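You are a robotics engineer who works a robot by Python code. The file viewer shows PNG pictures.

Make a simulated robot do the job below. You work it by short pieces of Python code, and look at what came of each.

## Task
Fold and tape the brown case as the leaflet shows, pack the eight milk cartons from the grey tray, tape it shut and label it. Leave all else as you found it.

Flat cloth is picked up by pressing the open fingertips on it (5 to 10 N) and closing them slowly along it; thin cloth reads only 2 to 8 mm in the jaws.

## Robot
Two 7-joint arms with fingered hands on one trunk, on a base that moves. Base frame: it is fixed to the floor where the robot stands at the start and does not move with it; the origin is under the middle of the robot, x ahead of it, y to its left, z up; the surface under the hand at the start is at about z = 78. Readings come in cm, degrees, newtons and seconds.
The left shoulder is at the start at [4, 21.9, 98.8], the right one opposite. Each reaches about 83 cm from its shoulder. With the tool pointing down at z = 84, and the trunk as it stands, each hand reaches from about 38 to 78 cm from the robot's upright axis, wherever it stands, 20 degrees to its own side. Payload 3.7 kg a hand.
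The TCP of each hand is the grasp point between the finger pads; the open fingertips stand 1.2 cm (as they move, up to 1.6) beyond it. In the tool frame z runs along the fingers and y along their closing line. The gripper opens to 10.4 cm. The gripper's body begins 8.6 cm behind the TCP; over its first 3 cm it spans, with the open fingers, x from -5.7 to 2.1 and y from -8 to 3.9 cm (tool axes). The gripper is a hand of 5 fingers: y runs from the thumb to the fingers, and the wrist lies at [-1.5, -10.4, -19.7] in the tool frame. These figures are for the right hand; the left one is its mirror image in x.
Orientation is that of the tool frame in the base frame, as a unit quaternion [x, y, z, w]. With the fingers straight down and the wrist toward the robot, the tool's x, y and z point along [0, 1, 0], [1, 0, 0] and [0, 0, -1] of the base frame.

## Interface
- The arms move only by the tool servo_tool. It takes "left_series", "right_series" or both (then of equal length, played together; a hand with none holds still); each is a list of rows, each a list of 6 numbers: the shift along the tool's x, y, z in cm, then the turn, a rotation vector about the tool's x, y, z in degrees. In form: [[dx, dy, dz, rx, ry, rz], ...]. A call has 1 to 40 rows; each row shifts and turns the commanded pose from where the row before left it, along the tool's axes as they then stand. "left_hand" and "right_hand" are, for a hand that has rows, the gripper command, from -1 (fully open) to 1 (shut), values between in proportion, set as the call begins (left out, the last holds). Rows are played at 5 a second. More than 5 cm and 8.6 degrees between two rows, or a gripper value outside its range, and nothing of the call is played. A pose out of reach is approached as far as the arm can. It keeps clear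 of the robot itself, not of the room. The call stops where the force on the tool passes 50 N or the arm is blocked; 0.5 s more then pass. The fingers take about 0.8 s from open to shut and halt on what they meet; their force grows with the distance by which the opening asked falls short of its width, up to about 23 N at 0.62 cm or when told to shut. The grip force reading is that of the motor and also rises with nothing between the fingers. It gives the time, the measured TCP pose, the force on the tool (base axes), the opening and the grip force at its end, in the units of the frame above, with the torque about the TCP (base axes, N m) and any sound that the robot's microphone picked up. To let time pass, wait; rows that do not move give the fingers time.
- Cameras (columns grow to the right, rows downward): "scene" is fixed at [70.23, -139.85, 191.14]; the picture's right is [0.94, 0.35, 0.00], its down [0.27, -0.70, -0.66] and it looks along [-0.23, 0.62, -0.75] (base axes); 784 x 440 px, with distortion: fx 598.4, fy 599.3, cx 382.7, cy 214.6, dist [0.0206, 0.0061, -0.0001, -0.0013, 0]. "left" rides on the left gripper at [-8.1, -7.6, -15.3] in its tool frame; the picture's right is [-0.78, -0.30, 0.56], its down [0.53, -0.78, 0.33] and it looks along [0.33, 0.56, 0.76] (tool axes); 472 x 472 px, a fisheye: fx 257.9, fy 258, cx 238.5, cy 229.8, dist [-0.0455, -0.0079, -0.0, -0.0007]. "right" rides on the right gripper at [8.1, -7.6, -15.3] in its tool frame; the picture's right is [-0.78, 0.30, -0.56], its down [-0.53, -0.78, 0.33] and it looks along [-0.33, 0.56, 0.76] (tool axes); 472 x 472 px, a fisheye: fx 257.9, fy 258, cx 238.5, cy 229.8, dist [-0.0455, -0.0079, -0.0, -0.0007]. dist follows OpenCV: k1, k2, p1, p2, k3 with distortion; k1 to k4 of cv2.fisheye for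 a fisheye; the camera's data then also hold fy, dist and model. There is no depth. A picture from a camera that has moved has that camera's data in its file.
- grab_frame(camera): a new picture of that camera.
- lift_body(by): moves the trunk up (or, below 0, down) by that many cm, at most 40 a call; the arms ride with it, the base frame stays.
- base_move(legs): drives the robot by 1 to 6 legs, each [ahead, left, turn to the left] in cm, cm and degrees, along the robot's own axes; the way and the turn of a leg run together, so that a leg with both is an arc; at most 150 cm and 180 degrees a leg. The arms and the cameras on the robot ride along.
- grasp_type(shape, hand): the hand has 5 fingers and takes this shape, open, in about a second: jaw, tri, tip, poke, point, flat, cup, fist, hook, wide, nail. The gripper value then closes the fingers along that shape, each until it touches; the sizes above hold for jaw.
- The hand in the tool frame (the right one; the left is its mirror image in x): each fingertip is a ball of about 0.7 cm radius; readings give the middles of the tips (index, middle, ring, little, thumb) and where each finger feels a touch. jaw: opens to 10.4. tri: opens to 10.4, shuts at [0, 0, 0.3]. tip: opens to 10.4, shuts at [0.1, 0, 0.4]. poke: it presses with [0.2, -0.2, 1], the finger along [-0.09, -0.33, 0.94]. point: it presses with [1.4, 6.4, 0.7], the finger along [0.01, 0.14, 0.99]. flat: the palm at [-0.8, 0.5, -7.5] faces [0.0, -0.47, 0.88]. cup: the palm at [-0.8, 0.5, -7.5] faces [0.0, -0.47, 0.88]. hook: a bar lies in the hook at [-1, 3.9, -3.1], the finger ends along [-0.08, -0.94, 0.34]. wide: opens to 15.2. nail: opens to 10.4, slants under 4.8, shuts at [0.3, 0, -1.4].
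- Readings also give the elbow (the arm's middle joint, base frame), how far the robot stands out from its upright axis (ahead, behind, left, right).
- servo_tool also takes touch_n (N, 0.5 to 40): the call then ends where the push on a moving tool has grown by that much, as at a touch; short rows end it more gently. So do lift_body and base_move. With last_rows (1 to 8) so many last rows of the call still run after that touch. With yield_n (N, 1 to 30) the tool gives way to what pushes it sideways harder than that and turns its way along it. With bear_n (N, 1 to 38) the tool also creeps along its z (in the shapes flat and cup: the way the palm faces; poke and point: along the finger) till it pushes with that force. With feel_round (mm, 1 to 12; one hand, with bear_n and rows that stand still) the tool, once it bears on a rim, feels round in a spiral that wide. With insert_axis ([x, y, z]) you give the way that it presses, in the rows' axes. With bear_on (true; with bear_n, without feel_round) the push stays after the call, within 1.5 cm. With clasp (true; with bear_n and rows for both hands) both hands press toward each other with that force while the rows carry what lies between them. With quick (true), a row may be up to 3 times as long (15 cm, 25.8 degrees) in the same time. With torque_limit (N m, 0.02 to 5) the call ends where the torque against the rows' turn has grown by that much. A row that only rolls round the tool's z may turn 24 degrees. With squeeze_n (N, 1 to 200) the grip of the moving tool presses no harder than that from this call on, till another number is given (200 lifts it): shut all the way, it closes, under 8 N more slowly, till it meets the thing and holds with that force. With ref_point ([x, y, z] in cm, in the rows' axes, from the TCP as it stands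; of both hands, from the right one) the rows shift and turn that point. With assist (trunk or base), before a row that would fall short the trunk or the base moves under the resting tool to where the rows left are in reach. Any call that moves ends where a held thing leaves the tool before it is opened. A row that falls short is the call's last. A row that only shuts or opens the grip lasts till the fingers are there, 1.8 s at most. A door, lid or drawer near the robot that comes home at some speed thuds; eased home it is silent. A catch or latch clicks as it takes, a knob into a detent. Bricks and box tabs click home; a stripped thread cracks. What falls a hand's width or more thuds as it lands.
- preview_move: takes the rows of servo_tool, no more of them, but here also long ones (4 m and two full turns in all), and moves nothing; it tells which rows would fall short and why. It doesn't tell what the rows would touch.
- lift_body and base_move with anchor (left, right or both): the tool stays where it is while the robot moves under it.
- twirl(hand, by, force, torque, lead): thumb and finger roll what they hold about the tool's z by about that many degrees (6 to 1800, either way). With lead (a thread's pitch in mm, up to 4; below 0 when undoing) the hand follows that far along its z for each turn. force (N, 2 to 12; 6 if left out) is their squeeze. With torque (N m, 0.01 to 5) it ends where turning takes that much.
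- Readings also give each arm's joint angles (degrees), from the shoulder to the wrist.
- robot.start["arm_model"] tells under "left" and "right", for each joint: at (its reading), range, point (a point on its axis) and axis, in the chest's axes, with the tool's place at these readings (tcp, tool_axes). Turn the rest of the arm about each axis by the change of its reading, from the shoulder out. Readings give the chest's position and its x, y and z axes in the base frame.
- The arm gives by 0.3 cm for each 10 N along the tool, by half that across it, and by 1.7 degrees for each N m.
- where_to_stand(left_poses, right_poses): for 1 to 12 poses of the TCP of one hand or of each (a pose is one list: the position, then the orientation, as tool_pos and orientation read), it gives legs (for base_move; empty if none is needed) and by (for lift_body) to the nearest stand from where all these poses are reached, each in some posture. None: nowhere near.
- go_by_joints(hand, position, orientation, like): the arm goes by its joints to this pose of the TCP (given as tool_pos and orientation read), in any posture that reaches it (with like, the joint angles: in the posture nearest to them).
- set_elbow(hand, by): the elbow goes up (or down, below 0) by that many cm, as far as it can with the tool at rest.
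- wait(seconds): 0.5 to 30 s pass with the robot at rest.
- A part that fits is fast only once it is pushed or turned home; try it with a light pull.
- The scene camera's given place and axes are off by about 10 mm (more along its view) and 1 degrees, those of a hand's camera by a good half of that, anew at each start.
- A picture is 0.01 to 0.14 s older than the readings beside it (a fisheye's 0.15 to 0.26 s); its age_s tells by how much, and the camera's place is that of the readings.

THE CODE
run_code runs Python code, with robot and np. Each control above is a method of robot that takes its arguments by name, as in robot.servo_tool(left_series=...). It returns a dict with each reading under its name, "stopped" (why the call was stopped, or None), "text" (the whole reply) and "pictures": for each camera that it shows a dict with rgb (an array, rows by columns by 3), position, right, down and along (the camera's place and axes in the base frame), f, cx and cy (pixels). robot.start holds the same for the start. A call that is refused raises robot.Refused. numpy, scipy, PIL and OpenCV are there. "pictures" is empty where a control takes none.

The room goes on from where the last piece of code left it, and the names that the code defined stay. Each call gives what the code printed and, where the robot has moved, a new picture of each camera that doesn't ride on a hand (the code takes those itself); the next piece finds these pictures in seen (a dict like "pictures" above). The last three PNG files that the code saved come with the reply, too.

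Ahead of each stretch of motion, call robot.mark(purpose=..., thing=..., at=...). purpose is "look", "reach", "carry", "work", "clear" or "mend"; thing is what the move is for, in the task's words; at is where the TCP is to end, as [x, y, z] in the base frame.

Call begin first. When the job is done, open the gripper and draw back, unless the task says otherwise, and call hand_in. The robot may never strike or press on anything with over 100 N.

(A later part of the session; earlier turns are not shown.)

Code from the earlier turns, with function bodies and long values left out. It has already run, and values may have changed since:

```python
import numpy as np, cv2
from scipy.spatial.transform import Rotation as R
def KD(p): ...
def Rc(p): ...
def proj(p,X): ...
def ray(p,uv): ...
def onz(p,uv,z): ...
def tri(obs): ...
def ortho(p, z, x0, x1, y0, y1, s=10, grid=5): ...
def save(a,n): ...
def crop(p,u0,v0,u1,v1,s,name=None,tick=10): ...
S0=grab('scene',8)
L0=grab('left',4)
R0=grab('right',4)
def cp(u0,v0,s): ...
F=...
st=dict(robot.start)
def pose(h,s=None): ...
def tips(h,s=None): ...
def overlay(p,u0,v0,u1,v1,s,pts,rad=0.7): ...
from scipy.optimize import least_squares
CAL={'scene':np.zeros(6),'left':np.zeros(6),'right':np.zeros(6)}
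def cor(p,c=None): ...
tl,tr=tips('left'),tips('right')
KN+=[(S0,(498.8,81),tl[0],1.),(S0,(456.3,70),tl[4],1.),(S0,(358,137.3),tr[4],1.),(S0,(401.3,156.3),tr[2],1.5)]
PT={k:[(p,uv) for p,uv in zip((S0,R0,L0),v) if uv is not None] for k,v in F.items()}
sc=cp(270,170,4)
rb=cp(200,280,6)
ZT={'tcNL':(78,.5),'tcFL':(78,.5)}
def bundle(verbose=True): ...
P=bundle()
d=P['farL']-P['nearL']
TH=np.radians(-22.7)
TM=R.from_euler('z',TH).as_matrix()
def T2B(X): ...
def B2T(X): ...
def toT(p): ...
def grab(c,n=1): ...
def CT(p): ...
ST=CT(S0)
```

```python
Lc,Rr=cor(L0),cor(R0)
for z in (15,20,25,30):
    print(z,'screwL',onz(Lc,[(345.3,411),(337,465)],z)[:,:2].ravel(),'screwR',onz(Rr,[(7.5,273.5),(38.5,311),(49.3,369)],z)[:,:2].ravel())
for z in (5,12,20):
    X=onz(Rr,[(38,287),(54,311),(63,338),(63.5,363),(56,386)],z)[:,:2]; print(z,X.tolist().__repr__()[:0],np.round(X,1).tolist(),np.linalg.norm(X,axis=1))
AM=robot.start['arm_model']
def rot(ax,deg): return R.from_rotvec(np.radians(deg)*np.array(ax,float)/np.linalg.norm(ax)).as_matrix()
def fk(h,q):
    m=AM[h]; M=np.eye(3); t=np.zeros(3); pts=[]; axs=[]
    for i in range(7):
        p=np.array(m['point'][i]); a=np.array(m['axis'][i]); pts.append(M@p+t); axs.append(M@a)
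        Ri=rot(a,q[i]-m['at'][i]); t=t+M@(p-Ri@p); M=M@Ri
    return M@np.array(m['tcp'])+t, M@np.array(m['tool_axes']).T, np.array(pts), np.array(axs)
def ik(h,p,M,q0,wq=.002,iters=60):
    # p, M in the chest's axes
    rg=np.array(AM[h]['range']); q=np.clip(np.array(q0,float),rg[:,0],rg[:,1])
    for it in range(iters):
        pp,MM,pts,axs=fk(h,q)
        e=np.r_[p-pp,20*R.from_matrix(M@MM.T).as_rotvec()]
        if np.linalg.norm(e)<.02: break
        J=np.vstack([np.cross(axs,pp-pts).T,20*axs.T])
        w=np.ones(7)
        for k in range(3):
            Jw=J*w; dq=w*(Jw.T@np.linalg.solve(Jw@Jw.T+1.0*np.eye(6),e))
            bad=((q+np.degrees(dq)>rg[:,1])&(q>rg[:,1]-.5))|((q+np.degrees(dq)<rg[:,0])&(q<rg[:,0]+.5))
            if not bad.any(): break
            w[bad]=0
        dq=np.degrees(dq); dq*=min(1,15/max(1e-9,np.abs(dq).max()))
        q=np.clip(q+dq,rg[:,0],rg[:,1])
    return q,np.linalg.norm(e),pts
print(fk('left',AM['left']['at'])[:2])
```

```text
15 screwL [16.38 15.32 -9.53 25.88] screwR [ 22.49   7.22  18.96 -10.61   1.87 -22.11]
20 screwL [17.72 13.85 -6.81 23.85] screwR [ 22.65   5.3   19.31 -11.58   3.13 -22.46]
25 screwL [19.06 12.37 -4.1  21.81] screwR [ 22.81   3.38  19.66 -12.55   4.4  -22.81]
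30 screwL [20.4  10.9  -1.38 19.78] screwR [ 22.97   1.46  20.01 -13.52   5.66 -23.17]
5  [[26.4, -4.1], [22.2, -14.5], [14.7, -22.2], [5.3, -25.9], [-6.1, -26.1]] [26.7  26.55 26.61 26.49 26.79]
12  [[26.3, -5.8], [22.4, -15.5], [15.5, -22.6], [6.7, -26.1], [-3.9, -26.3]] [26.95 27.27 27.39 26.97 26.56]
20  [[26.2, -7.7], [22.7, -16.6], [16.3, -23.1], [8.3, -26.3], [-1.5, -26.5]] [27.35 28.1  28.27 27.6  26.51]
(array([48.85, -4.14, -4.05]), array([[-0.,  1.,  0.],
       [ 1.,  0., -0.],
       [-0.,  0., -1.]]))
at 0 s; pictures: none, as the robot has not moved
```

```python
LOG=[]
def upd(r,show=True):
    global st
    st.update({k:v for k,v in r.items() if k not in('pictures',)})
    LOG.append({k:v for k,v in r.items() if k not in('pictures','text')})
    if show: brief(r)
    return r
def poseT(h,s=None):
    p,M=pose(h,s); return B2T(p),TM.T@M
def tipsT(h,s=None): return B2T(tips(h,s))
def force(h,s=None): return B2T((s or st)[h+'_wrist_force'])
def baseT():
    x,y,a=st['robot x, y, heading']; return np.r_[B2T([x,y,0])[:2],a-np.degrees(TH)]
def brief(r):
    print('t',r.get('time'),'stopped:',r.get('stopped'))
    for h in('left','right'):
        p,M=poseT(h)
        print(' ',h,'p',p,'y',M[:,1],'z',M[:,2],'F',force(h),'T',B2T(st[h+'_torque']),'gap',st[h+'_finger_gap'],'gf',st[h+'_grip_force'],'q',np.round(st[h+'_joint angles']).astype(int),'el',B2T(st[h+'_elbow']).round(0))
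    known=('time','left_tool_pos','left_orientation','left_wrist_force','left_torque','left_finger_gap','left_grip_force','left_shape','left_fingertips','left_joint angles','left_elbow','right_tool_pos','right_orientation','right_wrist_force','right_torque','right_finger_gap','right_grip_force','right_shape','right_fingertips','right_joint angles','right_elbow','trunk travel','robot x','stands out','chest')
    for l in r['text'].split('\n'):
        if not l.startswith(known): print('  |',l)
def mark(purpose,thing,at): robot.mark(purpose=purpose,thing=thing,at=[float(x) for x in T2B(at)])
def leg_to(u,v,hd=0):
    b=baseT(); th=np.radians(hd-b[2]); d=np.array([u,v])-b[:2]; a=-np.radians(b[2])-th/2
    d=np.array([[np.cos(a),-np.sin(a)],[np.sin(a),np.cos(a)]])@d
    if abs(th)>1e-4: d*=(th/2)/np.sin(th/2)
    return [float(d[0]),float(d[1]),float(np.degrees(th))]
mark('reach','brown case',[59,-4.5,109.6])
r=upd(robot.lift_body(by=15),False)
r=upd(robot.base_move(legs=[leg_to(10,0)]))
print(baseT(),st['chest position'])
for h in('left','right'):
    r=upd(robot.grasp_type(shape='flat',hand=h),False); print(st[h+'_fingertips'])
L1=grab('left',3); R1=grab('right',3); S1=grab('scene',3)
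save(np.hstack([crop(L1,0,0,472,472,2,tick=20),crop(R1,0,0,472,472,2,tick=20)]),'a.png')
```

```text
t 8.2 stopped: stopped in leg 1: the robot was blocked (the scanner: something stands in the base's way); the commanded pose is now the measured one
  left p [ 56.95  -0.83 109.42] y [ 1.    0.08 -0.  ] z [-0.  0. -1.] F [ 0.18 -0.68  1.  ] T [ 0.04 -0.01  0.  ] gap 10.38 gf 0.0 q [  87    2  -56   92   47 -115   67] el [ 42.  24. 113.]
  right p [ 43.99 -34.72 107.6 ] y [ 1.    0.08 -0.  ] z [-0.  0. -1.] F [-0.4 -0.6  0. ] T [ 0.01  0.   -0.01] gap 10.38 gf 0.0 q [ 35 125 -22 132 106 -51  29] el [  7. -49. 130.]
  | stops so far: 1
  | stopped in leg 1: the robot was blocked (the scanner: something stands in the base's way); the commanded pose is now the measured one
[ 8.06 -0.39  4.3 ] [7.27, -3.38, 113.56]
[[-1.15, 9.38, -2.09], [1.06, 10.09, -1.51], [3.13, 9.05, -1.67], [5.37, 7.43, -3.26], [-4.73, 5.36, -4.54]]
[[1.23, 9.36, -2.09], [-1.01, 10.17, -1.51], [-3.16, 9.1, -1.68], [-5.41, 7.37, -3.34], [4.67, 5.31, -4.57]]
at 10 s; pictures: scene, a.png
```

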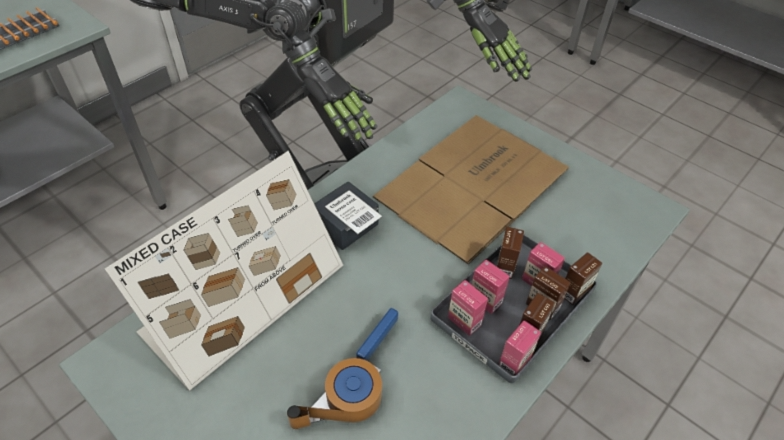

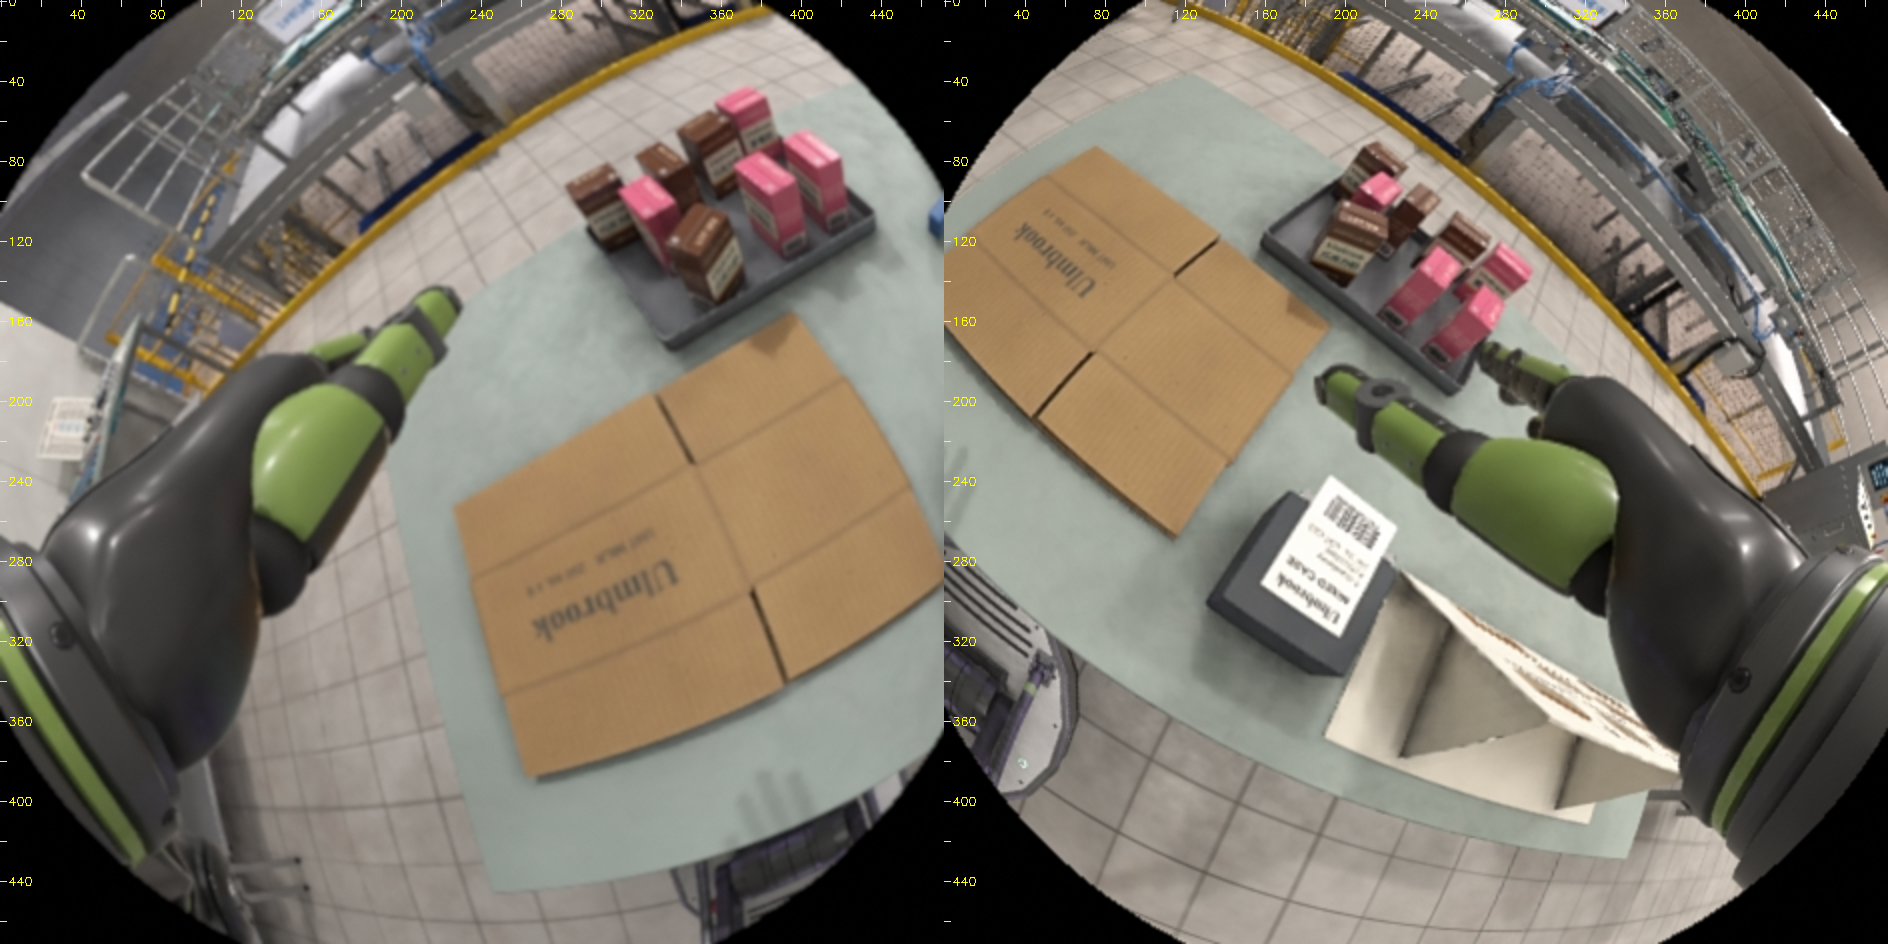

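```python
def refine(p,uv,win=3):
    g=cv2.cvtColor(p['rgb'],cv2.COLOR_RGB2GRAY).astype(np.float32)
    return cv2.cornerSubPix(g,np.float32([[uv]]),(win,win),(-1,-1),(3,40,.01))[0,0]
crop(L1,215,140,472,400,5,'a.png'); crop(R1,0,30,240,345,4,'b.png'); crop(S1,300,40,550,160,5,'c.png')
for k in P: print(k,proj(cor(L1),P[k])[0],proj(cor(R1),P[k])[0])
print(proj(cor(S1),tips('left')),proj(cor(S1),tips('right')))
st1=dict(st)
```

```text
nearL [263.32 387.52] [-15.11 141.66]
wallnearL [250.34 347.7 ] [ 10.6  115.93]
wallfarL [234.52 289.33] [49.63 86.72]
farL [226.62 252.7 ] [75.37 72.24]
slotfar_in [347.13 231.37] [114.43 137.85]
slotfar_out [327.11 195.02] [138.41 117.91]
slotnear_in [375.76 293.35] [ 74.7  174.64]
slotnear_out [392.22 340.85] [ 44.22 207.69]
nearR [474.02 287.35] [116.28 267.96]
wallnearR [455.73 242.15] [143.35 230.46]
spot [387.08 277.55] [ 89.63 178.35]
tcNL [246.48 445.46] [-57.4  169.79]
tcFL [186.15 185.73] [123.05  36.12]
labNL [513.86 261.14] [157.42 291.4 ]
labNR [533.73 238.72] [196.66 318.72]
dispNL [511.43 282.2 ] [138.16 297.7 ]
[[516.03  78.7 ]
 [525.96  76.46]
 [527.76  68.93]
 [524.11  57.48]
 [496.13  68.44]] [[372.88 125.32]
 [368.97 134.75]
 [358.11 137.3 ]
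 [344.06 133.09]
 [368.38  99.54]]
at 10 s; pictures: a.png, b.png, c.png
```

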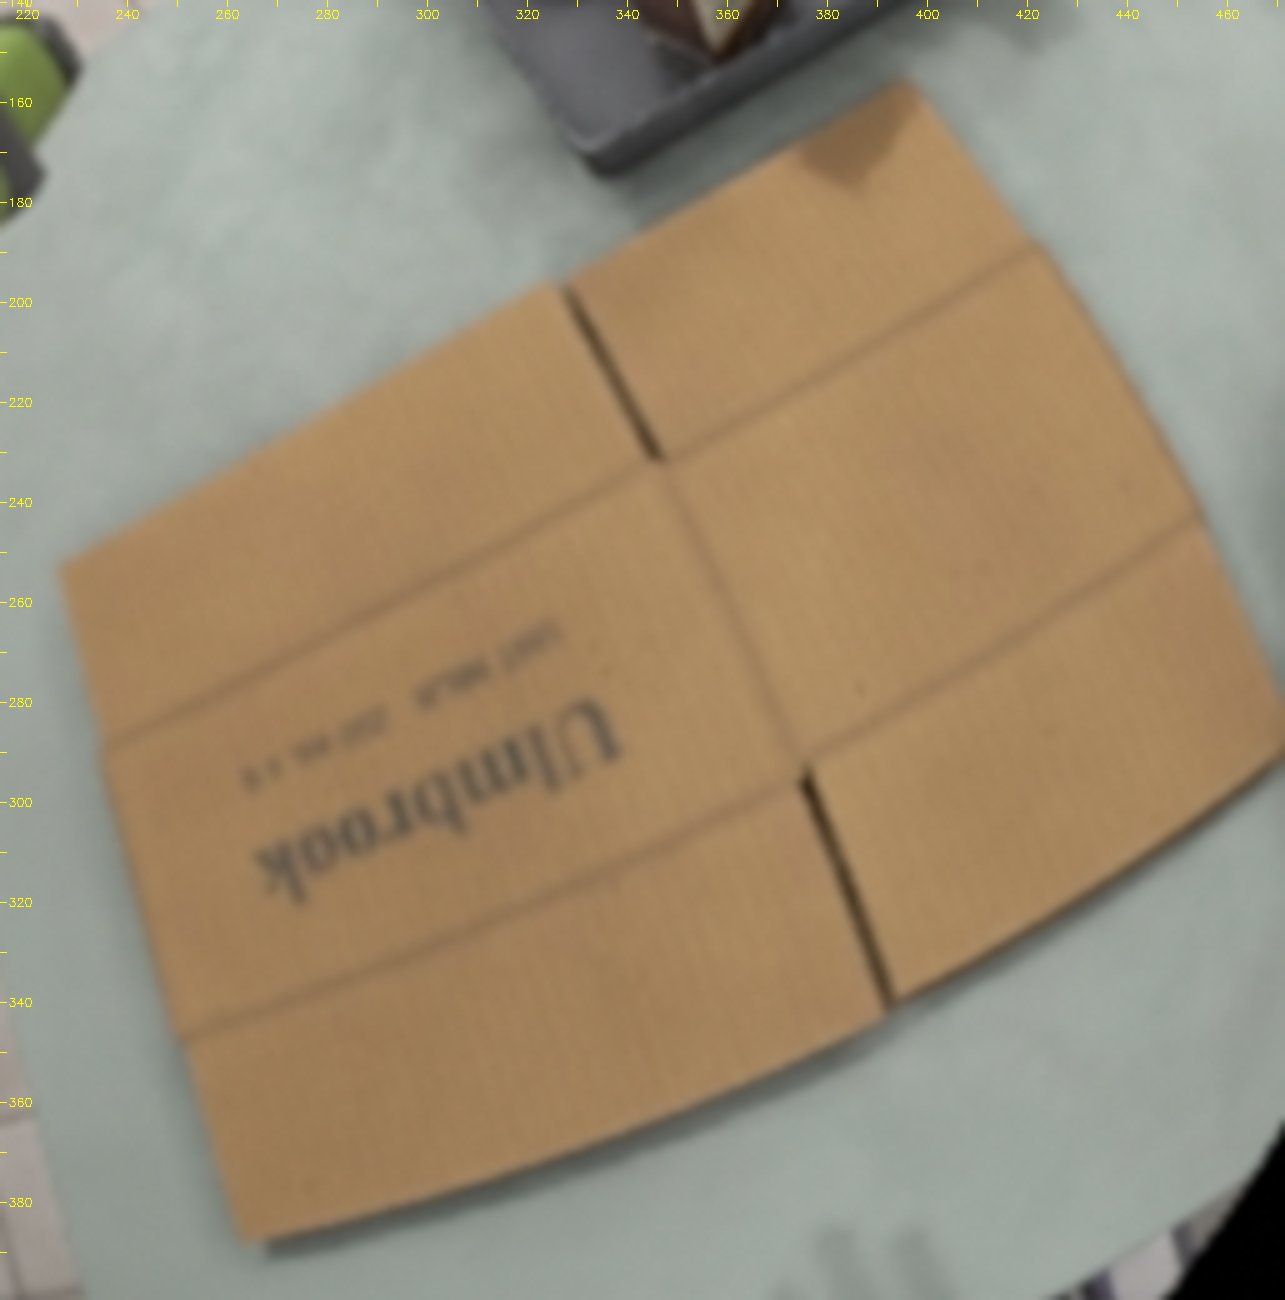

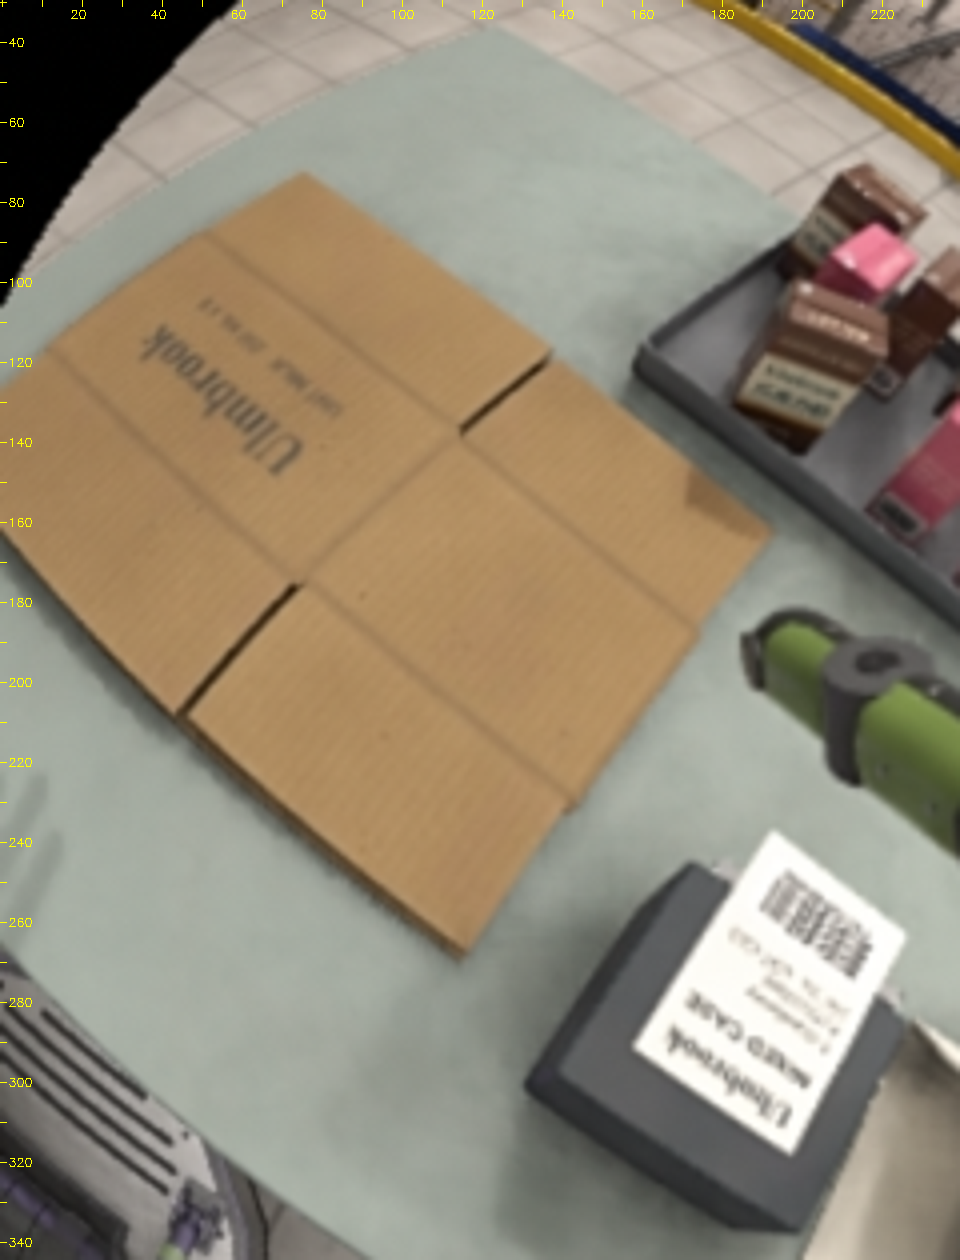

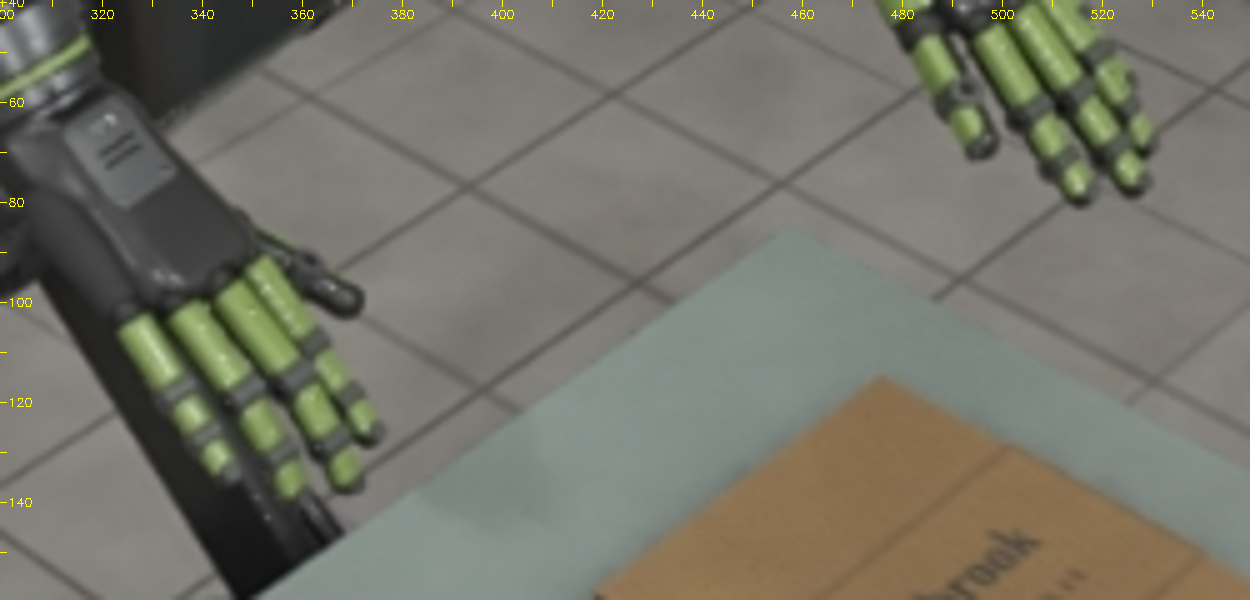

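```python
a=cp(215,140,5); b=cp(0,30,4); c=cp(300,40,5)
for k,xy in dict(nearL=(240,1245),wallnearL=(174,1040),wallfarL=(100,750),farL=(58,568),slotfar_in=(662,464),slotfar_out=(562,280),slotnear_in=(804,768),slotnear_out=(892,1013),wallnearR=(1205,515),spot=(861,689)).items(): PT[k].append((L1,a(*xy)))
for k,xy in dict(wallnearL=(45,346),wallfarL=(200,231),farL=(304,170),slotfar_in=(460,435),slotfar_out=(555,353),slotnear_in=(299,583),nearR=(466,953),wallnearR=(577,805),spot=(363,596),labNL=(632,1047),labNR=(792,1156),tcFL=(495,24)).items(): PT[k].append((R1,b(*xy)))
PT['tcNL'].append((L1,(246,445.3)))
PT['labFL']=[(R1,b(773,828)),(S0,sc(449,184))]; PT['labFR']=[(R1,b(908,935)),(S0,sc(352,257))]
tl,tr=tips('left',st1),tips('right',st1)
KN+=[(S1,c(1079,190),tl[0],.8),(S1,c(1131,181),tl[1],.8),(S1,c(981,143),tl[4],.8),(S1,c(369,429),tr[0],.8),(S1,c(346,476),tr[1],.8),(S1,c(290,487),tr[2],.8),(S1,c(345,299),tr[4],.8)]
P=bundle()
for k,v in P.items(): print(k,B2T(v))
from scipy.interpolate import PchipInterpolator
from scipy.spatial.transform import Slerp, RotationSpline
def unit(a): a=np.array(a,float); return a/np.linalg.norm(a)
def frame(y=None,z=None,x=None):
    if z is not None and y is not None: z=unit(z); y=unit(np.array(y,float)-np.dot(y,z)*z); return np.c_[np.cross(y,z),y,z]
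    z=unit(z); x=unit(np.array(x,float)-np.dot(x,z)*z); return np.c_[x,np.cross(z,x),z]
def flatM(f,n):
    n=unit(n); f=unit(np.array(f,float)-np.dot(f,n)*n); c_,s_=np.cos(np.arctan2(.47,.88)),np.sin(np.arctan2(.47,.88))
    return frame(y=c_*f-s_*n,z=s_*f+c_*n)
MID={'left':np.array([1.06,10.12,-1.51]),'right':np.array([-1.01,10.15,-1.51])}
SG={'left':1,'right':-1}
def at(X,M,ref=(0,0,0)): return (np.array(X,float)-M@np.array(ref,float),M)
def curve(wps,ref):
    ref=np.array(ref,float); n=len(wps); t=np.arange(n)
    Xs=np.array([p+M@ref for p,M in wps]); qs=R.from_matrix([M for p,M in wps]).as_quat()
    for i in range(1,n):
        if qs[i]@qs[i-1]<0: qs[i]*=-1
    return Xs,qs
def plan(W,ref=None,vmax=3.5,wmax=7.,ease=True,start=None):
    # W: {hand:[poses]} in the table's frame, the same count for each hand; gives {hand:[pose per row]}
    hs=list(W); ref=ref or {}; D={}
    for h in hs: D[h]=curve([(start or {}).get(h) or cmd(h)]+list(W[h]),ref.get(h,(0,0,0)))
    n=len(D[hs[0]][0]); seg=np.zeros(n-1)+1e-3
    for h in hs:
        Xs,qs=D[h]; seg=np.maximum(seg,np.maximum(np.linalg.norm(np.diff(Xs,axis=0),axis=1)/vmax,np.degrees((R.from_quat(qs[:-1]).inv()*R.from_quat(qs[1:])).magnitude())/wmax))
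    t=np.r_[0,np.cumsum(seg)]; Fn={h:(PchipInterpolator(t,D[h][0]),PchipInterpolator(t,D[h][1])) for h in hs}
    def ev(h,s):
        Ms=R.from_quat(Fn[h][1](s)).as_matrix(); return Fn[h][0](s)-Ms@np.array(ref.get(h,(0,0,0)),float),Ms
    s=np.linspace(0,t[-1],600); ds=np.zeros(599)+1e-6
    for h in hs:
        ps,Ms=ev(h,s); r_=R.from_matrix(Ms)
        ds=np.maximum(ds,np.maximum(np.linalg.norm(np.diff(ps,axis=0),axis=1)/vmax,np.degrees((r_[:-1].inv()*r_[1:]).magnitude())/wmax))
    L=np.r_[0,np.cumsum(ds)]; N=max(1,int(np.ceil(L[-1]+(1.5 if ease and L[-1]>1 else 0))))
    w=np.ones(N)
    if ease and N>=3:
        w[0]=.5; w[-1]=.35
        if N>=6: w[-2]=.75; w[1]=.9
    sk=np.interp(np.cumsum(w)/w.sum()*L[-1],L,s)
    return {h:list(zip(*ev(h,sk))) for h in hs}
CMD={}
def cmd(h): return poseT(h)
def torows(h,poses,start=None):
    p,M=start or cmd(h); rows=[]
    for p2,M2 in poses:
        rows.append([float(x) for x in np.r_[M.T@(p2-p),np.degrees(R.from_matrix(M.T@M2).as_rotvec())]]); p,M=p2,M2
    return rows
def chestT(): return B2T(st['chest position']),TM.T@np.array(st['chest axes']).T
def simik(h,poses,q=None,chest=None,every=3):
    c,C=chest or chestT(); q=np.array(st[h+'_joint angles']) if q is None else q
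    for i,(p,M) in enumerate(poses):
        q,e,pts=ik(h,C.T@(p-c),C.T@M,q)
        if every and (i%every==0 or i==len(poses)-1): print(h,i,q.round().astype(int),'err %.1f'%e,'el',(C@pts[3]+c).round(),'wr',(C@pts[5]+c).round())
    return q
def preview(PL):
    r=robot.preview_move(**{h+'_series':torows(h,PL[h])[:40] for h in PL}); print(r['text'])
def play(PL,show=True,hold=0,**kw):
    rows={h:torows(h,PL[h])+[[0.]*6]*hold for h in PL}; n=len(next(iter(rows.values())))
    for i in range(0,n,40):
        r=upd(robot.servo_tool(**{h+'_series':rows[h][i:i+40] for h in rows},**kw),show)
        if r['stopped']: break
    return r
def hang(h,beta,fw=0):
    s=SG[h]; b_=np.radians(beta); M=flatM([0,-s*np.sin(b_),-np.cos(b_)],[0,-s*np.cos(b_),np.sin(b_)])
    return M if not fw else rot([0,-1,0],fw)@M
WL=[at([62,29,88],hang('left',22),MID['left']),at([62,28.6,81],hang('left',22),MID['left'])]
WR=[at([62.5,-27.5,88],hang('right',12),MID['right']),at([62,-28.3,81],hang('right',12),MID['right'])]
PL=plan({'left':WL,'right':WR},MID); print(len(PL['left']))
for h in PL: simik(h,PL[h])
preview(PL)
```

```text
{'scene': array([-0.02, -0.9 ,  0.36,  0.1 ,  0.31,  0.84]), 'left': array([-0.09, -0.28, -0.25,  0.03,  0.26,  1.02]), 'right': array([-0.25,  0.24, -0.52, -0.09, -0.27, -0.77])} rms 0.4544923405542062
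nearL [46.6  17.55 78.98]
wallnearL [55.56 17.88 79.05]
wallfarL [68.7  17.82 79.1 ]
farL [77.68 17.43 79.17]
slotfar_in [68.56 -8.36 79.08]
slotfar_out [77.49 -8.28 79.18]
slotnear_in [55.79 -8.37 79.22]
slotnear_out [46.73 -8.18 79.1 ]
nearR [ 46.89 -26.01  78.49]
wallnearR [ 55.95 -26.33  78.58]
spot [ 57.35 -11.33  79.1 ]
tcNL [32.84 26.31 77.99]
tcFL [107.26  26.73  77.71]
labNL [ 45.83 -33.35  85.45]
labNR [ 45.4  -40.98  85.59]
dispNL [ 43.33 -31.3   85.24]
labFL [ 57.31 -33.88  85.56]
labFR [ 56.99 -41.59  85.41]
22
left 0 [  89    4  -57   92   50 -115   70] err 0.0 el [ 42.  25. 114.] wr [ 47.   1. 130.]
left 3 [  91   11  -54   87   65 -115   82] err 0.0 el [ 41.  29. 116.] wr [ 50.   7. 133.]
left 6 [  91   16  -49   81   76 -115   91] err 0.0 el [ 40.  32. 116.] wr [ 54.  14. 134.]
left 9 [  88   22  -44   74   83 -115   98] err 0.0 el [ 39.  35. 114.] wr [ 57.  22. 134.]
left 12 [  83   27  -38   67   89 -114  104] err 0.0 el [ 38.  38. 112.] wr [ 60.  31. 130.]
left 15 [  74   33  -33   59   94 -111  106] err 0.0 el [ 36.  40. 108.] wr [ 61.  41. 122.]
left 18 [  63   35  -31   54   95 -105  100] err 0.0 el [ 33.  41. 103.] wr [ 62.  45. 110.]
left 21 [ 58  34 -32  50  93 -99  93] err 0.0 el [ 33.  41. 101.] wr [ 62.  45. 103.]
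right 0 [ 32 125 -18 130 108 -52  33] err 0.0 el [  8. -48. 130.] wr [ 35. -36. 128.]
right 3 [ 11 128   1 121 119 -58  49] err 0.0 el [ 14. -47. 133.] wr [ 40. -34. 131.]
right 6 [ -4 134  11 109 134 -62  58] err 0.0 el [ 19. -44. 136.] wr [ 46. -32. 132.]
right 9 [-16 138  15  97 147 -66  66] err 0.0 el [ 24. -42. 136.] wr [ 51. -33. 132.]
right 12 [-28 139  17  85 158 -70  73] err 0.0 el [ 28. -41. 134.] wr [ 56. -35. 130.]
right 15 [-42 136  23  76 164 -70  83] err 0.0 el [ 32. -42. 130.] wr [ 61. -38. 123.]
right 18 [-58 133  30  73 164 -65  83] err 0.0 el [ 35. -43. 124.] wr [ 62. -39. 113.]
right 21 [-66 131  30  73 164 -58  78] err 0.5 el [ 36. -43. 121.] wr [ 61. -40. 106.]
every row is in reach
left fingertips at the last pose, as now bent (base frame): [[70.4, 2.2, 82.0], [68.4, 3.0, 80.7], [66.6, 4.1, 81.7], [64.8, 5.6, 84.1], [74.0, 3.0, 86.0]]
right fingertips at the last pose, as now bent (base frame): [[48.2, -51.1, 82.1], [46.3, -49.9, 81.2], [44.3, -49.0, 82.2], [41.8, -49.1, 84.2], [50.9, -53.5, 86.6]]
at 10 s; pictures: scene
```

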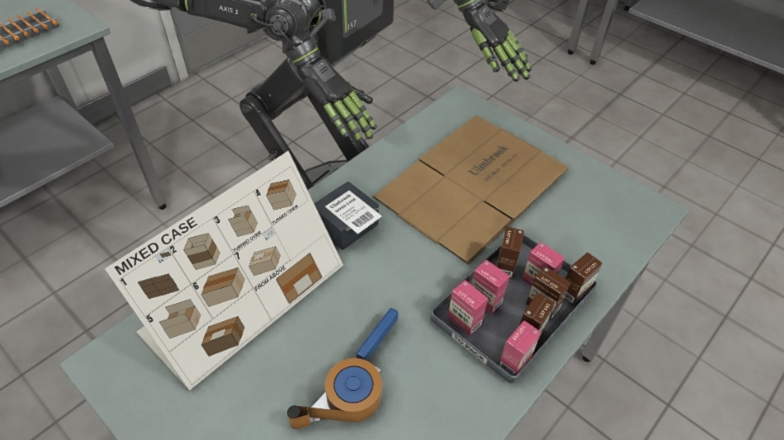

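```python
LEAF=np.array([[41.6+(56.5-41.6)*s,v,104-26*s] for s in np.linspace(0,1,14) for v in np.linspace(-46.3,-88,22)])
def armpts(h,q,chest=None):
    c,C=chest or chestT(); p,M,pts,_=fk(h,q); W=pts@C.T+c; p=C@p+c; M=C@M
    out=[(W[1]+(W[3]-W[1])*s,5.5) for s in np.linspace(.3,1,6)]+[(W[3],7.)]+[(W[3]+(W[5]-W[3])*s,4.8) for s in np.linspace(0,1,9)]
    out+=[(W[5]+(p+M@[0,0,-8]-W[5])*s,4.5) for s in np.linspace(0,1,5)]+[(p+M@[-SG[h]*8.1,-7.6,-15.3],2.5),(p+M@[0,5,-3],4)]
    return out
def clr(h,q,O=LEAF,chest=None): return min(np.linalg.norm(O-x,axis=1).min()-r_ for x,r_ in armpts(h,q,chest))
def postures(h,p,M,n=150,chest=None,seed=0):
    c,C=chest or chestT(); rg=np.array(AM[h]['range']); rs=np.random.RandomState(seed); out=[]
    for i in range(n):
        q,e,pts=ik(h,C.T@(p-c),C.T@M,rg[:,0]+rs.rand(7)*(rg[:,1]-rg[:,0]))
        if e<.1 and all(np.abs(q-o[0]).max()>15 for o in out): out.append((q,C@pts[3]+c,np.minimum(q-rg[:,0],rg[:,1]-q).min()))
    return out
pR=at([62,-28.3,86],hang('right',12),MID['right'])
q0=np.array(st['right_joint angles'])
for q,el,mg in sorted(postures('right',*pR),key=lambda o:o[1][2]):
    if q[1]<90: print(q.round().astype(int),el.round(),'margin %.0f clr %.1f'%(mg,clr('right',q)),'way clr %.1f'%min(clr('right',q0+(q-q0)*s) for s in np.linspace(0,1,15)))
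```

```text
[ 49  40 -14  73 -99 109 -71] [ 35. -40.  99.] margin 6 clr 1.4 way clr -1.7
[  49   42  -17   73   84 -107  110] [ 34. -41. 100.] margin 8 clr 0.9 way clr -1.5
[ 56  51 -36  73  98 -96 110] [ 33. -44. 103.] margin 19 clr -1.3 way clr -1.3
[ 58  53 -40  73 -80  94 -71] [ 33. -45. 104.] margin 21 clr -1.3 way clr -1.3
[ 69  58 -62  73 -68  86 -73] [ 33. -46. 108.] margin 29 clr 0.4 way clr 0.4
[ 74  59 -69  73 115 -83 106] [ 33. -47. 109.] margin 32 clr 1.2 way clr 1.2
[ 87  60 -91  73 126 -77 102] [ 33. -47. 113.] margin 38 clr 3.7 way clr 2.6
[ 88  60 -93  73 -53  76 -79] [ 33. -47. 113.] margin 39 clr 3.9 way clr 2.6
[  92   -9   99   73  105  114 -146] [ 45. -16. 114.] margin 1 clr 16.3 way clr -2.2
[  95   -9  104   73  -80 -111   33] [ 45. -17. 116.] margin 4 clr 16.3 way clr 0.4
[ 102   58 -115   73  -42   70  -84] [ 33. -46. 117.] margin 32 clr 6.2 way clr 2.2
[ 106   57 -122   73  142  -69   94] [ 34. -46. 118.] margin 22 clr 6.9 way clr 1.8
[ 112   55 -132   73  -31   66  -90] [ 34. -45. 120.] margin 15 clr 8.1 way clr 1.3
[105  -5 120  73 -94 -99  32] [ 44. -19. 121.] margin 16 clr 16.3 way clr -2.6
[ 116   52 -141   73  156  -65   86] [ 34. -44. 121.] margin 6 clr 9.2 way clr 0.6
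[ 107   -3  123   73   83   97 -147] [ 44. -19. 122.] margin 18 clr 16.3 way clr -3.7
[ 117    6  142   73 -116  -83   37] [ 43. -24. 126.] margin 5 clr 16.3 way clr -1.8
[ 118    8  146   73   61   81 -142] [ 42. -25. 127.] margin 1 clr 16.3 way clr -3.4
at 10 s; pictures: none, as the robot has not moved
```

```python
pR=at([62,-28,86],hang('right',-4),MID['right'])
c_,C_=chestT()
for like in ([85,45,-85,70,120,-85,100],[100,45,-110,70,135,-80,90]):
    q,e,pts=ik('right',C_.T@(pR[0]-c_),C_.T@pR[1],like); print(q.round(),e,(C_@pts[3]+c_).round(),clr('right',q))
    for s in np.linspace(0,1,9):
        qq=q0+(q-q0)*s; p,M,pts,_=fk('right',qq); print('  ',(C_@(p+M@MID['right'])+c_).round(),(C_@pts[3]+c_).round(),(C_@pts[5]+c_).round(),round(clr('right',qq),1))
```

```text
[ 90.  56. -90.  81. 108. -79. 118.] 0.00020918295182102023 [ 35. -45. 113.] 4.558243325462961
   [ 54. -35. 109.] [  7. -49. 129.] [ 34. -37. 127.] 11.8
   [ 56. -38. 107.] [  8. -51. 125.] [ 36. -41. 126.] 9.6
   [ 57. -40. 103.] [ 11. -53. 120.] [ 38. -44. 123.] 7.6
   [ 59. -40.  99.] [ 14. -53. 117.] [ 42. -45. 120.] 6.8
   [ 60. -38.  95.] [ 18. -53. 114.] [ 46. -45. 117.] 7.1
   [ 61. -36.  91.] [ 22. -52. 112.] [ 50. -43. 115.] 5.2
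   [ 61. -33.  88.] [ 27. -51. 111.] [ 54. -40. 113.] 3.7
   [ 62. -30.  86.] [ 31. -48. 112.] [ 58. -37. 113.] 3.8
   [ 62. -28.  86.] [ 35. -45. 113.] [ 62. -32. 113.] 4.6
[ 107.   53. -118.   81.  122.  -69.  112.] 0.0008312273902531311 [ 35. -44. 119.] 9.23687836270538
   [ 54. -35. 109.] [  7. -49. 129.] [ 34. -37. 127.] 11.8
   [ 56. -38. 106.] [  8. -51. 124.] [ 36. -42. 125.] 9.0
   [ 57. -39. 102.] [ 10. -53. 120.] [ 38. -44. 121.] 6.9
   [ 59. -38.  97.] [ 14. -53. 116.] [ 42. -45. 117.] 5.7
   [ 60. -34.  92.] [ 18. -53. 114.] [ 46. -44. 114.] 5.4
   [ 60. -31.  89.] [ 23. -52. 113.] [ 51. -42. 112.] 3.5
   [ 61. -28.  86.] [ 28. -50. 113.] [ 55. -39. 111.] 3.5
   [ 61. -27.  85.] [ 32. -47. 115.] [ 59. -35. 111.] 5.7
   [ 62. -28.  86.] [ 35. -44. 119.] [ 62. -32. 113.] 9.2
at 10 s; pictures: none, as the robot has not moved
```

```python
def gj(h,pM,like=None,show=True):
    kw={} if like is None else {'like':[float(x) for x in like]}
    return upd(robot.go_by_joints(hand=h,position=[float(x) for x in T2B(pM[0])],orientation=[float(x) for x in R.from_matrix(TM@pM[1]).as_quat()],**kw),show)
pR=at([62,-28,94],hang('right',-4),MID['right'])
q,e,pts=ik('right',C_.T@(pR[0]-c_),C_.T@pR[1],[110,50,-110,70,125,-80,105]); print(q.round(),e,min(clr('right',q0+(q-q0)*s) for s in np.linspace(0,1,15)))
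mark('reach','brown case',pR[0])
r=gj('right',pR,q)
WL=[at([62,29,88],hang('left',22),MID['left']),at([62,28.8,81],hang('left',22),MID['left'])]
WR=[at([62,-28,84],hang('right',-4),MID['right']),at([62,-28,80.5],hang('right',-4),MID['right'])]
PL=plan({'left':WL,'right':WR},MID)
simik('right',PL['right'],every=6); preview(PL)
```

```text
[ 113.   53. -112.   79.  123.  -80.  116.] 0.0026195615028013334 6.2603778633387455
t 13.8 stopped: None
  left p [ 56.96  -0.82 109.42] y [ 1.    0.08 -0.  ] z [-0.  0. -1.] F [ 0.38 -0.38  0.7 ] T [-0.02 -0.01 -0.02] gap 0.0 gf 0.1 q [  87    2  -56   92   46 -116   67] el [ 42.  24. 113.]
  right p [ 62.97 -21.21 101.8 ] y [ 0.   -0.53 -0.85] z [-0.    0.85 -0.53] F [ 0.26 -0.11  0.8 ] T [-0.01 -0.03 -0.01] gap 0.01 gf 0.1 q [ 111   53 -108   79  121  -82  117] el [ 34. -44. 120.]
  | stops so far: 1
right 0 [ 111   54 -107   79  121  -82  117] err 0.0 el [ 35. -44. 120.] wr [ 62. -32. 121.]
right 6 [ 110   54 -108   79  120  -81  117] err 0.0 el [ 35. -45. 120.] wr [ 62. -32. 120.]
right 12 [ 108   54 -108   80  120  -78  116] err 0.0 el [ 35. -45. 119.] wr [ 62. -32. 118.]
right 18 [ 101   54 -111   81  118  -70  114] err 0.0 el [ 35. -45. 116.] wr [ 62. -32. 111.]
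right 21 [  97   54 -111   80  117  -66  112] err 0.0 el [ 36. -44. 115.] wr [ 62. -32. 108.]
every row is in reach
left fingertips at the last pose, as now bent (base frame): [[70.5, 2.3, 82.1], [68.5, 3.2, 80.7], [66.6, 4.3, 81.8], [64.8, 5.6, 84.4], [74.1, 3.2, 86.1]]
right fingertips at the last pose, as now bent (base frame): [[48.2, -50.9, 81.5], [45.9, -50.6, 80.3], [44.0, -49.6, 81.3], [42.2, -48.2, 83.9], [50.8, -52.2, 86.1]]
at 14 s; pictures: scene
```

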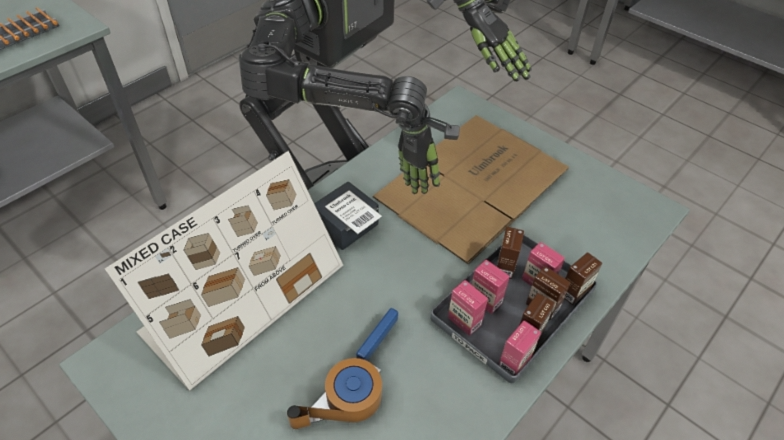

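```python
mark('reach','brown case',WL[-1][0])
r=play(PL)
print(tipsT('left'),tipsT('right'))
p,M=poseT('right')
mark('reach','brown case',p-[0,0,1.9])
r=play({'right':[(p-[0,0,.25*i],M) for i in range(1,12)]},touch_n=2)
print(tipsT('right'))
L2=grab('left',3); R2=grab('right',3)
save(np.hstack([crop(L2,0,0,472,472,2,tick=20),crop(R2,0,0,472,472,2,tick=20)]),'a.png')
```

```text
t 19.5 stopped: None
  left p [63.2  26.24 91.35] y [ 0.    0.11 -0.99] z [-0.   -0.99 -0.11] F [ 0.15  0.17 -1.1 ] T [ 0.    0.02 -0.02] gap 0.0 gf 0.0 q [ 66  40 -58  50 113 -90  90] el [ 32.  43. 105.]
  right p [ 62.89 -21.83  88.25] y [-0.   -0.54 -0.84] z [ 0.    0.84 -0.54] F [-0.03 -0.45  0.5 ] T [-0.01  0.02 -0.02] gap 0.01 gf 0.1 q [  95   54 -110   80  116  -66  112] el [ 35. -45. 115.]
  | left joints allow a turn about the tool's z of: [140.0, -20.0]
  | right joints allow a turn about the tool's z of: [60.0, -70.0]
  | stops so far: 1
[[64.31 29.35 82.29]
 [62.11 29.38 80.99]
 [59.89 29.55 82.  ]
 [57.75 30.45 84.33]
 [67.33 31.53 86.32]] [[ 63.97 -28.69  81.44]
 [ 61.77 -29.28  80.27]
 [ 59.65 -29.13  81.25]
 [ 57.46 -28.53  83.84]
 [ 66.92 -28.8   86.05]]
t 21.8 stopped: stopped in row 9 (right hand): the force on the tool changed by as much as was asked; the commanded pose now lies on the row's line, as far along as the tool got
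  left p [63.19 26.26 91.34] y [ 0.    0.1  -0.99] z [-0.   -0.99 -0.1 ] F [-0.89  0.06  0.3 ] T [ 0.02 -0.01 -0.03] gap 0.0 gf 0.0 q [ 66  40 -58  50 113 -90  90] el [ 32.  43. 105.]
  right p [ 62.92 -21.48  86.65] y [-0.   -0.54 -0.84] z [ 0.    0.84 -0.54] F [-0.27  1.95  1.8 ] T [-0.09  0.03  0.  ] gap 0.01 gf 0.1 q [  93   54 -110   79  115  -64  112] el [ 36. -44. 114.]
  | right_touch: [-, [-0.92, 11.46, -1.75], -, -, -]
  | right joints allow a turn about the tool's z of: [60.0, -70.0]
  | stops so far: 1
  | stopped in row 9 (right hand): the force on the tool changed by as much as was asked; the commanded pose now lies on the row's line, as far along as the tool got
[[ 64.01 -28.33  79.84]
 [ 61.76 -28.69  78.66]
 [ 59.69 -28.77  79.64]
 [ 57.5  -28.18  82.23]
 [ 66.96 -28.45  84.46]]
at 22 s; pictures: scene, a.png
```

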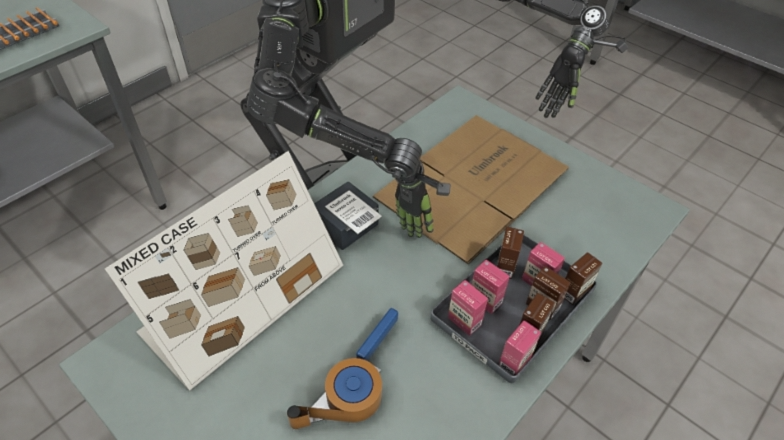

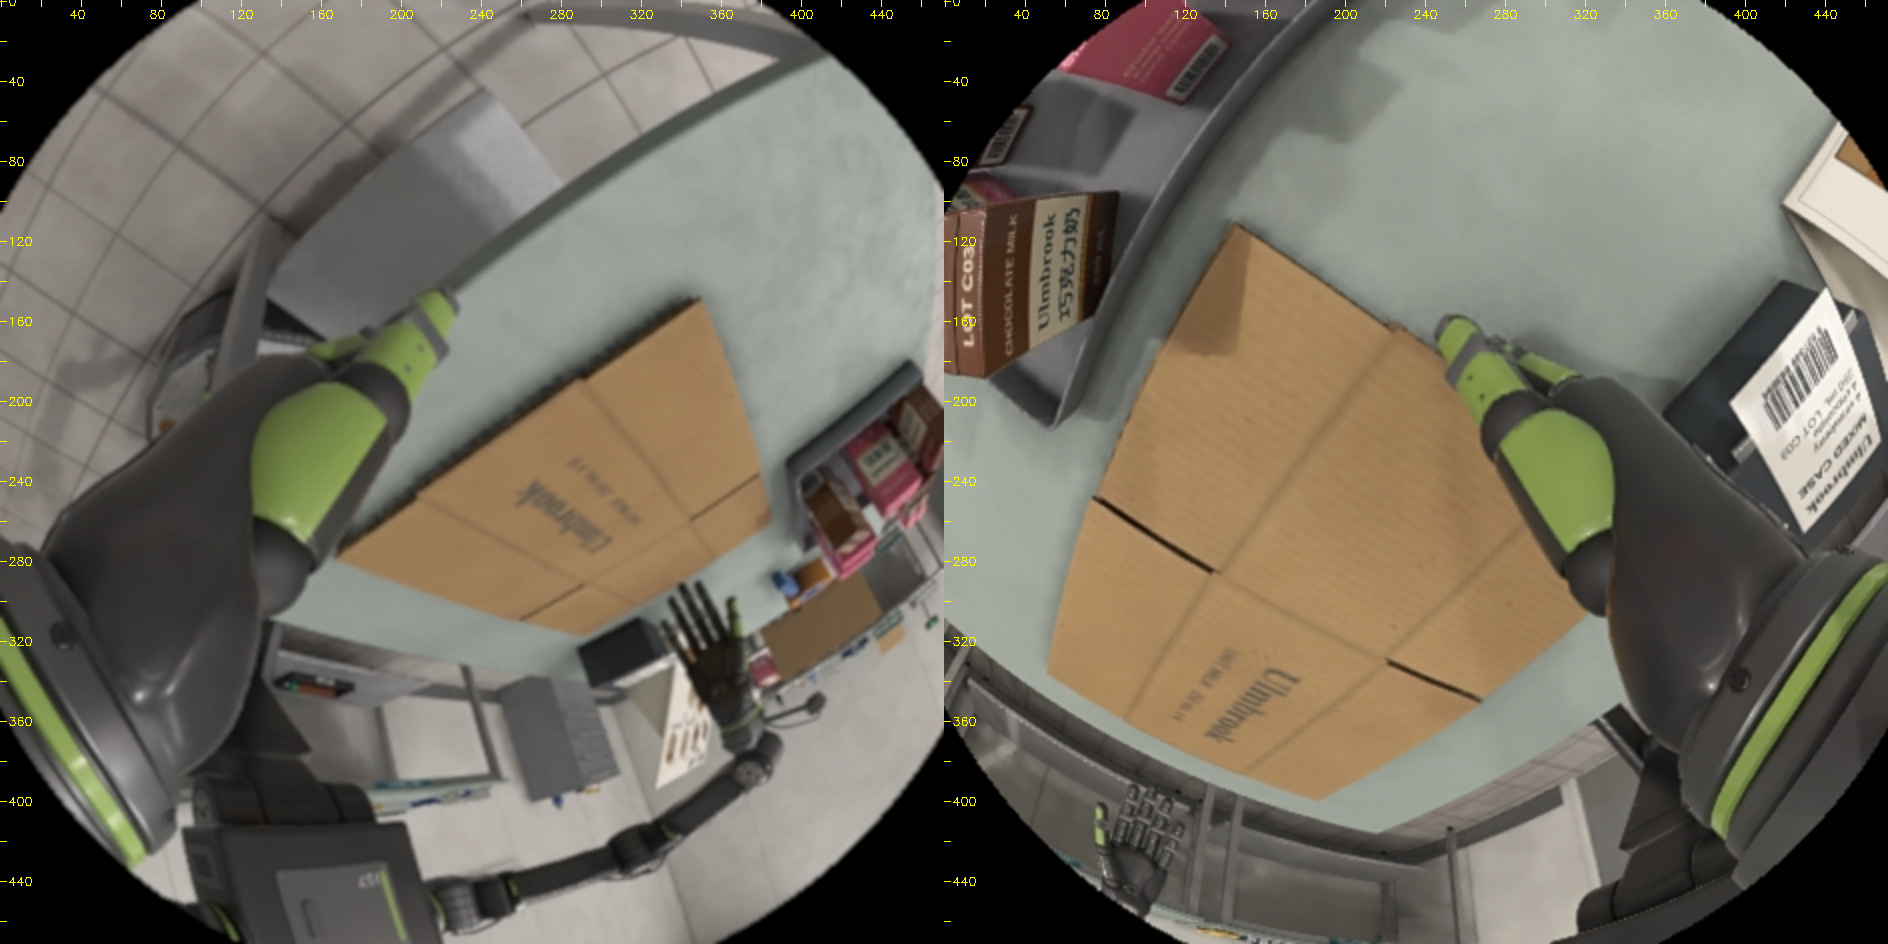

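```python
print(r['text'])
print(WL[-1][0],WR[-1][0],WL[-1][1],WR[-1][1])
print(LOG[-2]['right_fingertips'],LOG[-2]['chest position'],LOG[-3]['chest position'],LOG[-3]['robot x, y, heading'])
for k in('nearL','wallnearL','wallfarL','farL','slotfar_in','slotnear_in','wallnearR','spot'): print(k,proj(cor(L2),P[k])[0],proj(cor(R2),P[k])[0])
crop(L2,150,130,400,330,5,'a.png')
```

```text
time: 21.8
left_tool_pos: [68.43, -0.16, 91.34]
left_orientation: [0.148, 0.728, -0.656, -0.132]
left_wrist_force: [-0.8, 0.4, 0.3]
left_torque: [0.01, -0.02, -0.03]
left_finger_gap: 0.0
left_grip_force: 0.0
left_shape: flat
left_fingertips: [[-1.09, 9.48, -2.12], [1.12, 10.63, -2.01], [3.34, 9.64, -2.28], [5.47, 7.28, -3.31], [-4.11, 5.58, -4.73]]
left_joint angles: [65.7, 40.4, -57.7, 50.2, 112.8, -89.7, 89.8]
left_elbow: [46.37, 27.52, 104.88]
right_tool_pos: [49.76, -44.1, 86.65]
right_orientation: [0.859, -0.174, 0.096, -0.472]
right_wrist_force: [0.5, 1.9, 1.8]
right_torque: [-0.07, 0.06, 0.0]
right_finger_gap: 0.01
right_grip_force: 0.1
right_shape: flat
right_fingertips: [[1.11, 9.42, -2.13], [-1.14, 10.61, -1.81], [-3.21, 9.83, -2.41], [-5.4, 7.33, -3.3], [4.06, 5.58, -4.69]]
right_touch: [-, [-0.92, 11.46, -1.75], -, -, -]
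right_joint angles: [93.0, 53.5, -110.0, 79.2, 115.1, -64.1, 111.7]
right_elbow: [15.87, -54.35, 114.28]
right joints allow a turn about the tool's z of: [60.0, -70.0]
trunk travel left (down, up): [-37.9, 9.3]
robot x, y, heading: [7.29, -3.47, -18.4]
stands out: [62.7, 35.7, 48.6, 53.3]
chest position: [7.47, -3.11, 114.13]
chest axes: [[0.949, -0.3152, -0.0026], [0.3152, 0.949, 0.0001], [0.0024, -0.0009, 1.0]]
stops so far: 1
stopped in row 9 (right hand): the force on the tool changed by as much as was asked; the commanded pose now lies on the row's line, as far along as the tool got
[63.06 26.22 90.9 ] [ 63.01 -21.33  88.3 ] [[-1.    0.    0.  ]
 [ 0.    0.11 -0.99]
 [-0.   -0.99 -0.11]] [[ 1.    0.    0.  ]
 [ 0.   -0.53  0.85]
 [ 0.   -0.85 -0.53]]
[[1.11, 9.42, -2.13], [-1.09, 10.73, -2.01], [-3.21, 9.83, -2.41], [-5.4, 7.33, -3.3], [4.06, 5.58, -4.69]] [7.47, -3.11, 114.13] [7.37, -3.39, 113.31] [7.29, -3.47, -18.4]
nearL [166.65 274.35] [184.98 399.53]
wallnearL [208.19 243.06] [146.65 387.12]
wallfarL [291.45 184.88] [ 88.39 360.11]
farL [352.52 145.58] [ 50.1  336.12]
slotfar_in [345.59 257.49] [133.53 285.48]
slotnear_in [293.63 289.6 ] [218.49 330.02]
wallnearR [319.93 301.42] [314.46 234.04]
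spot [304.88 288.63] [221.93 313.19]
at 22 s; pictures: a.png
```

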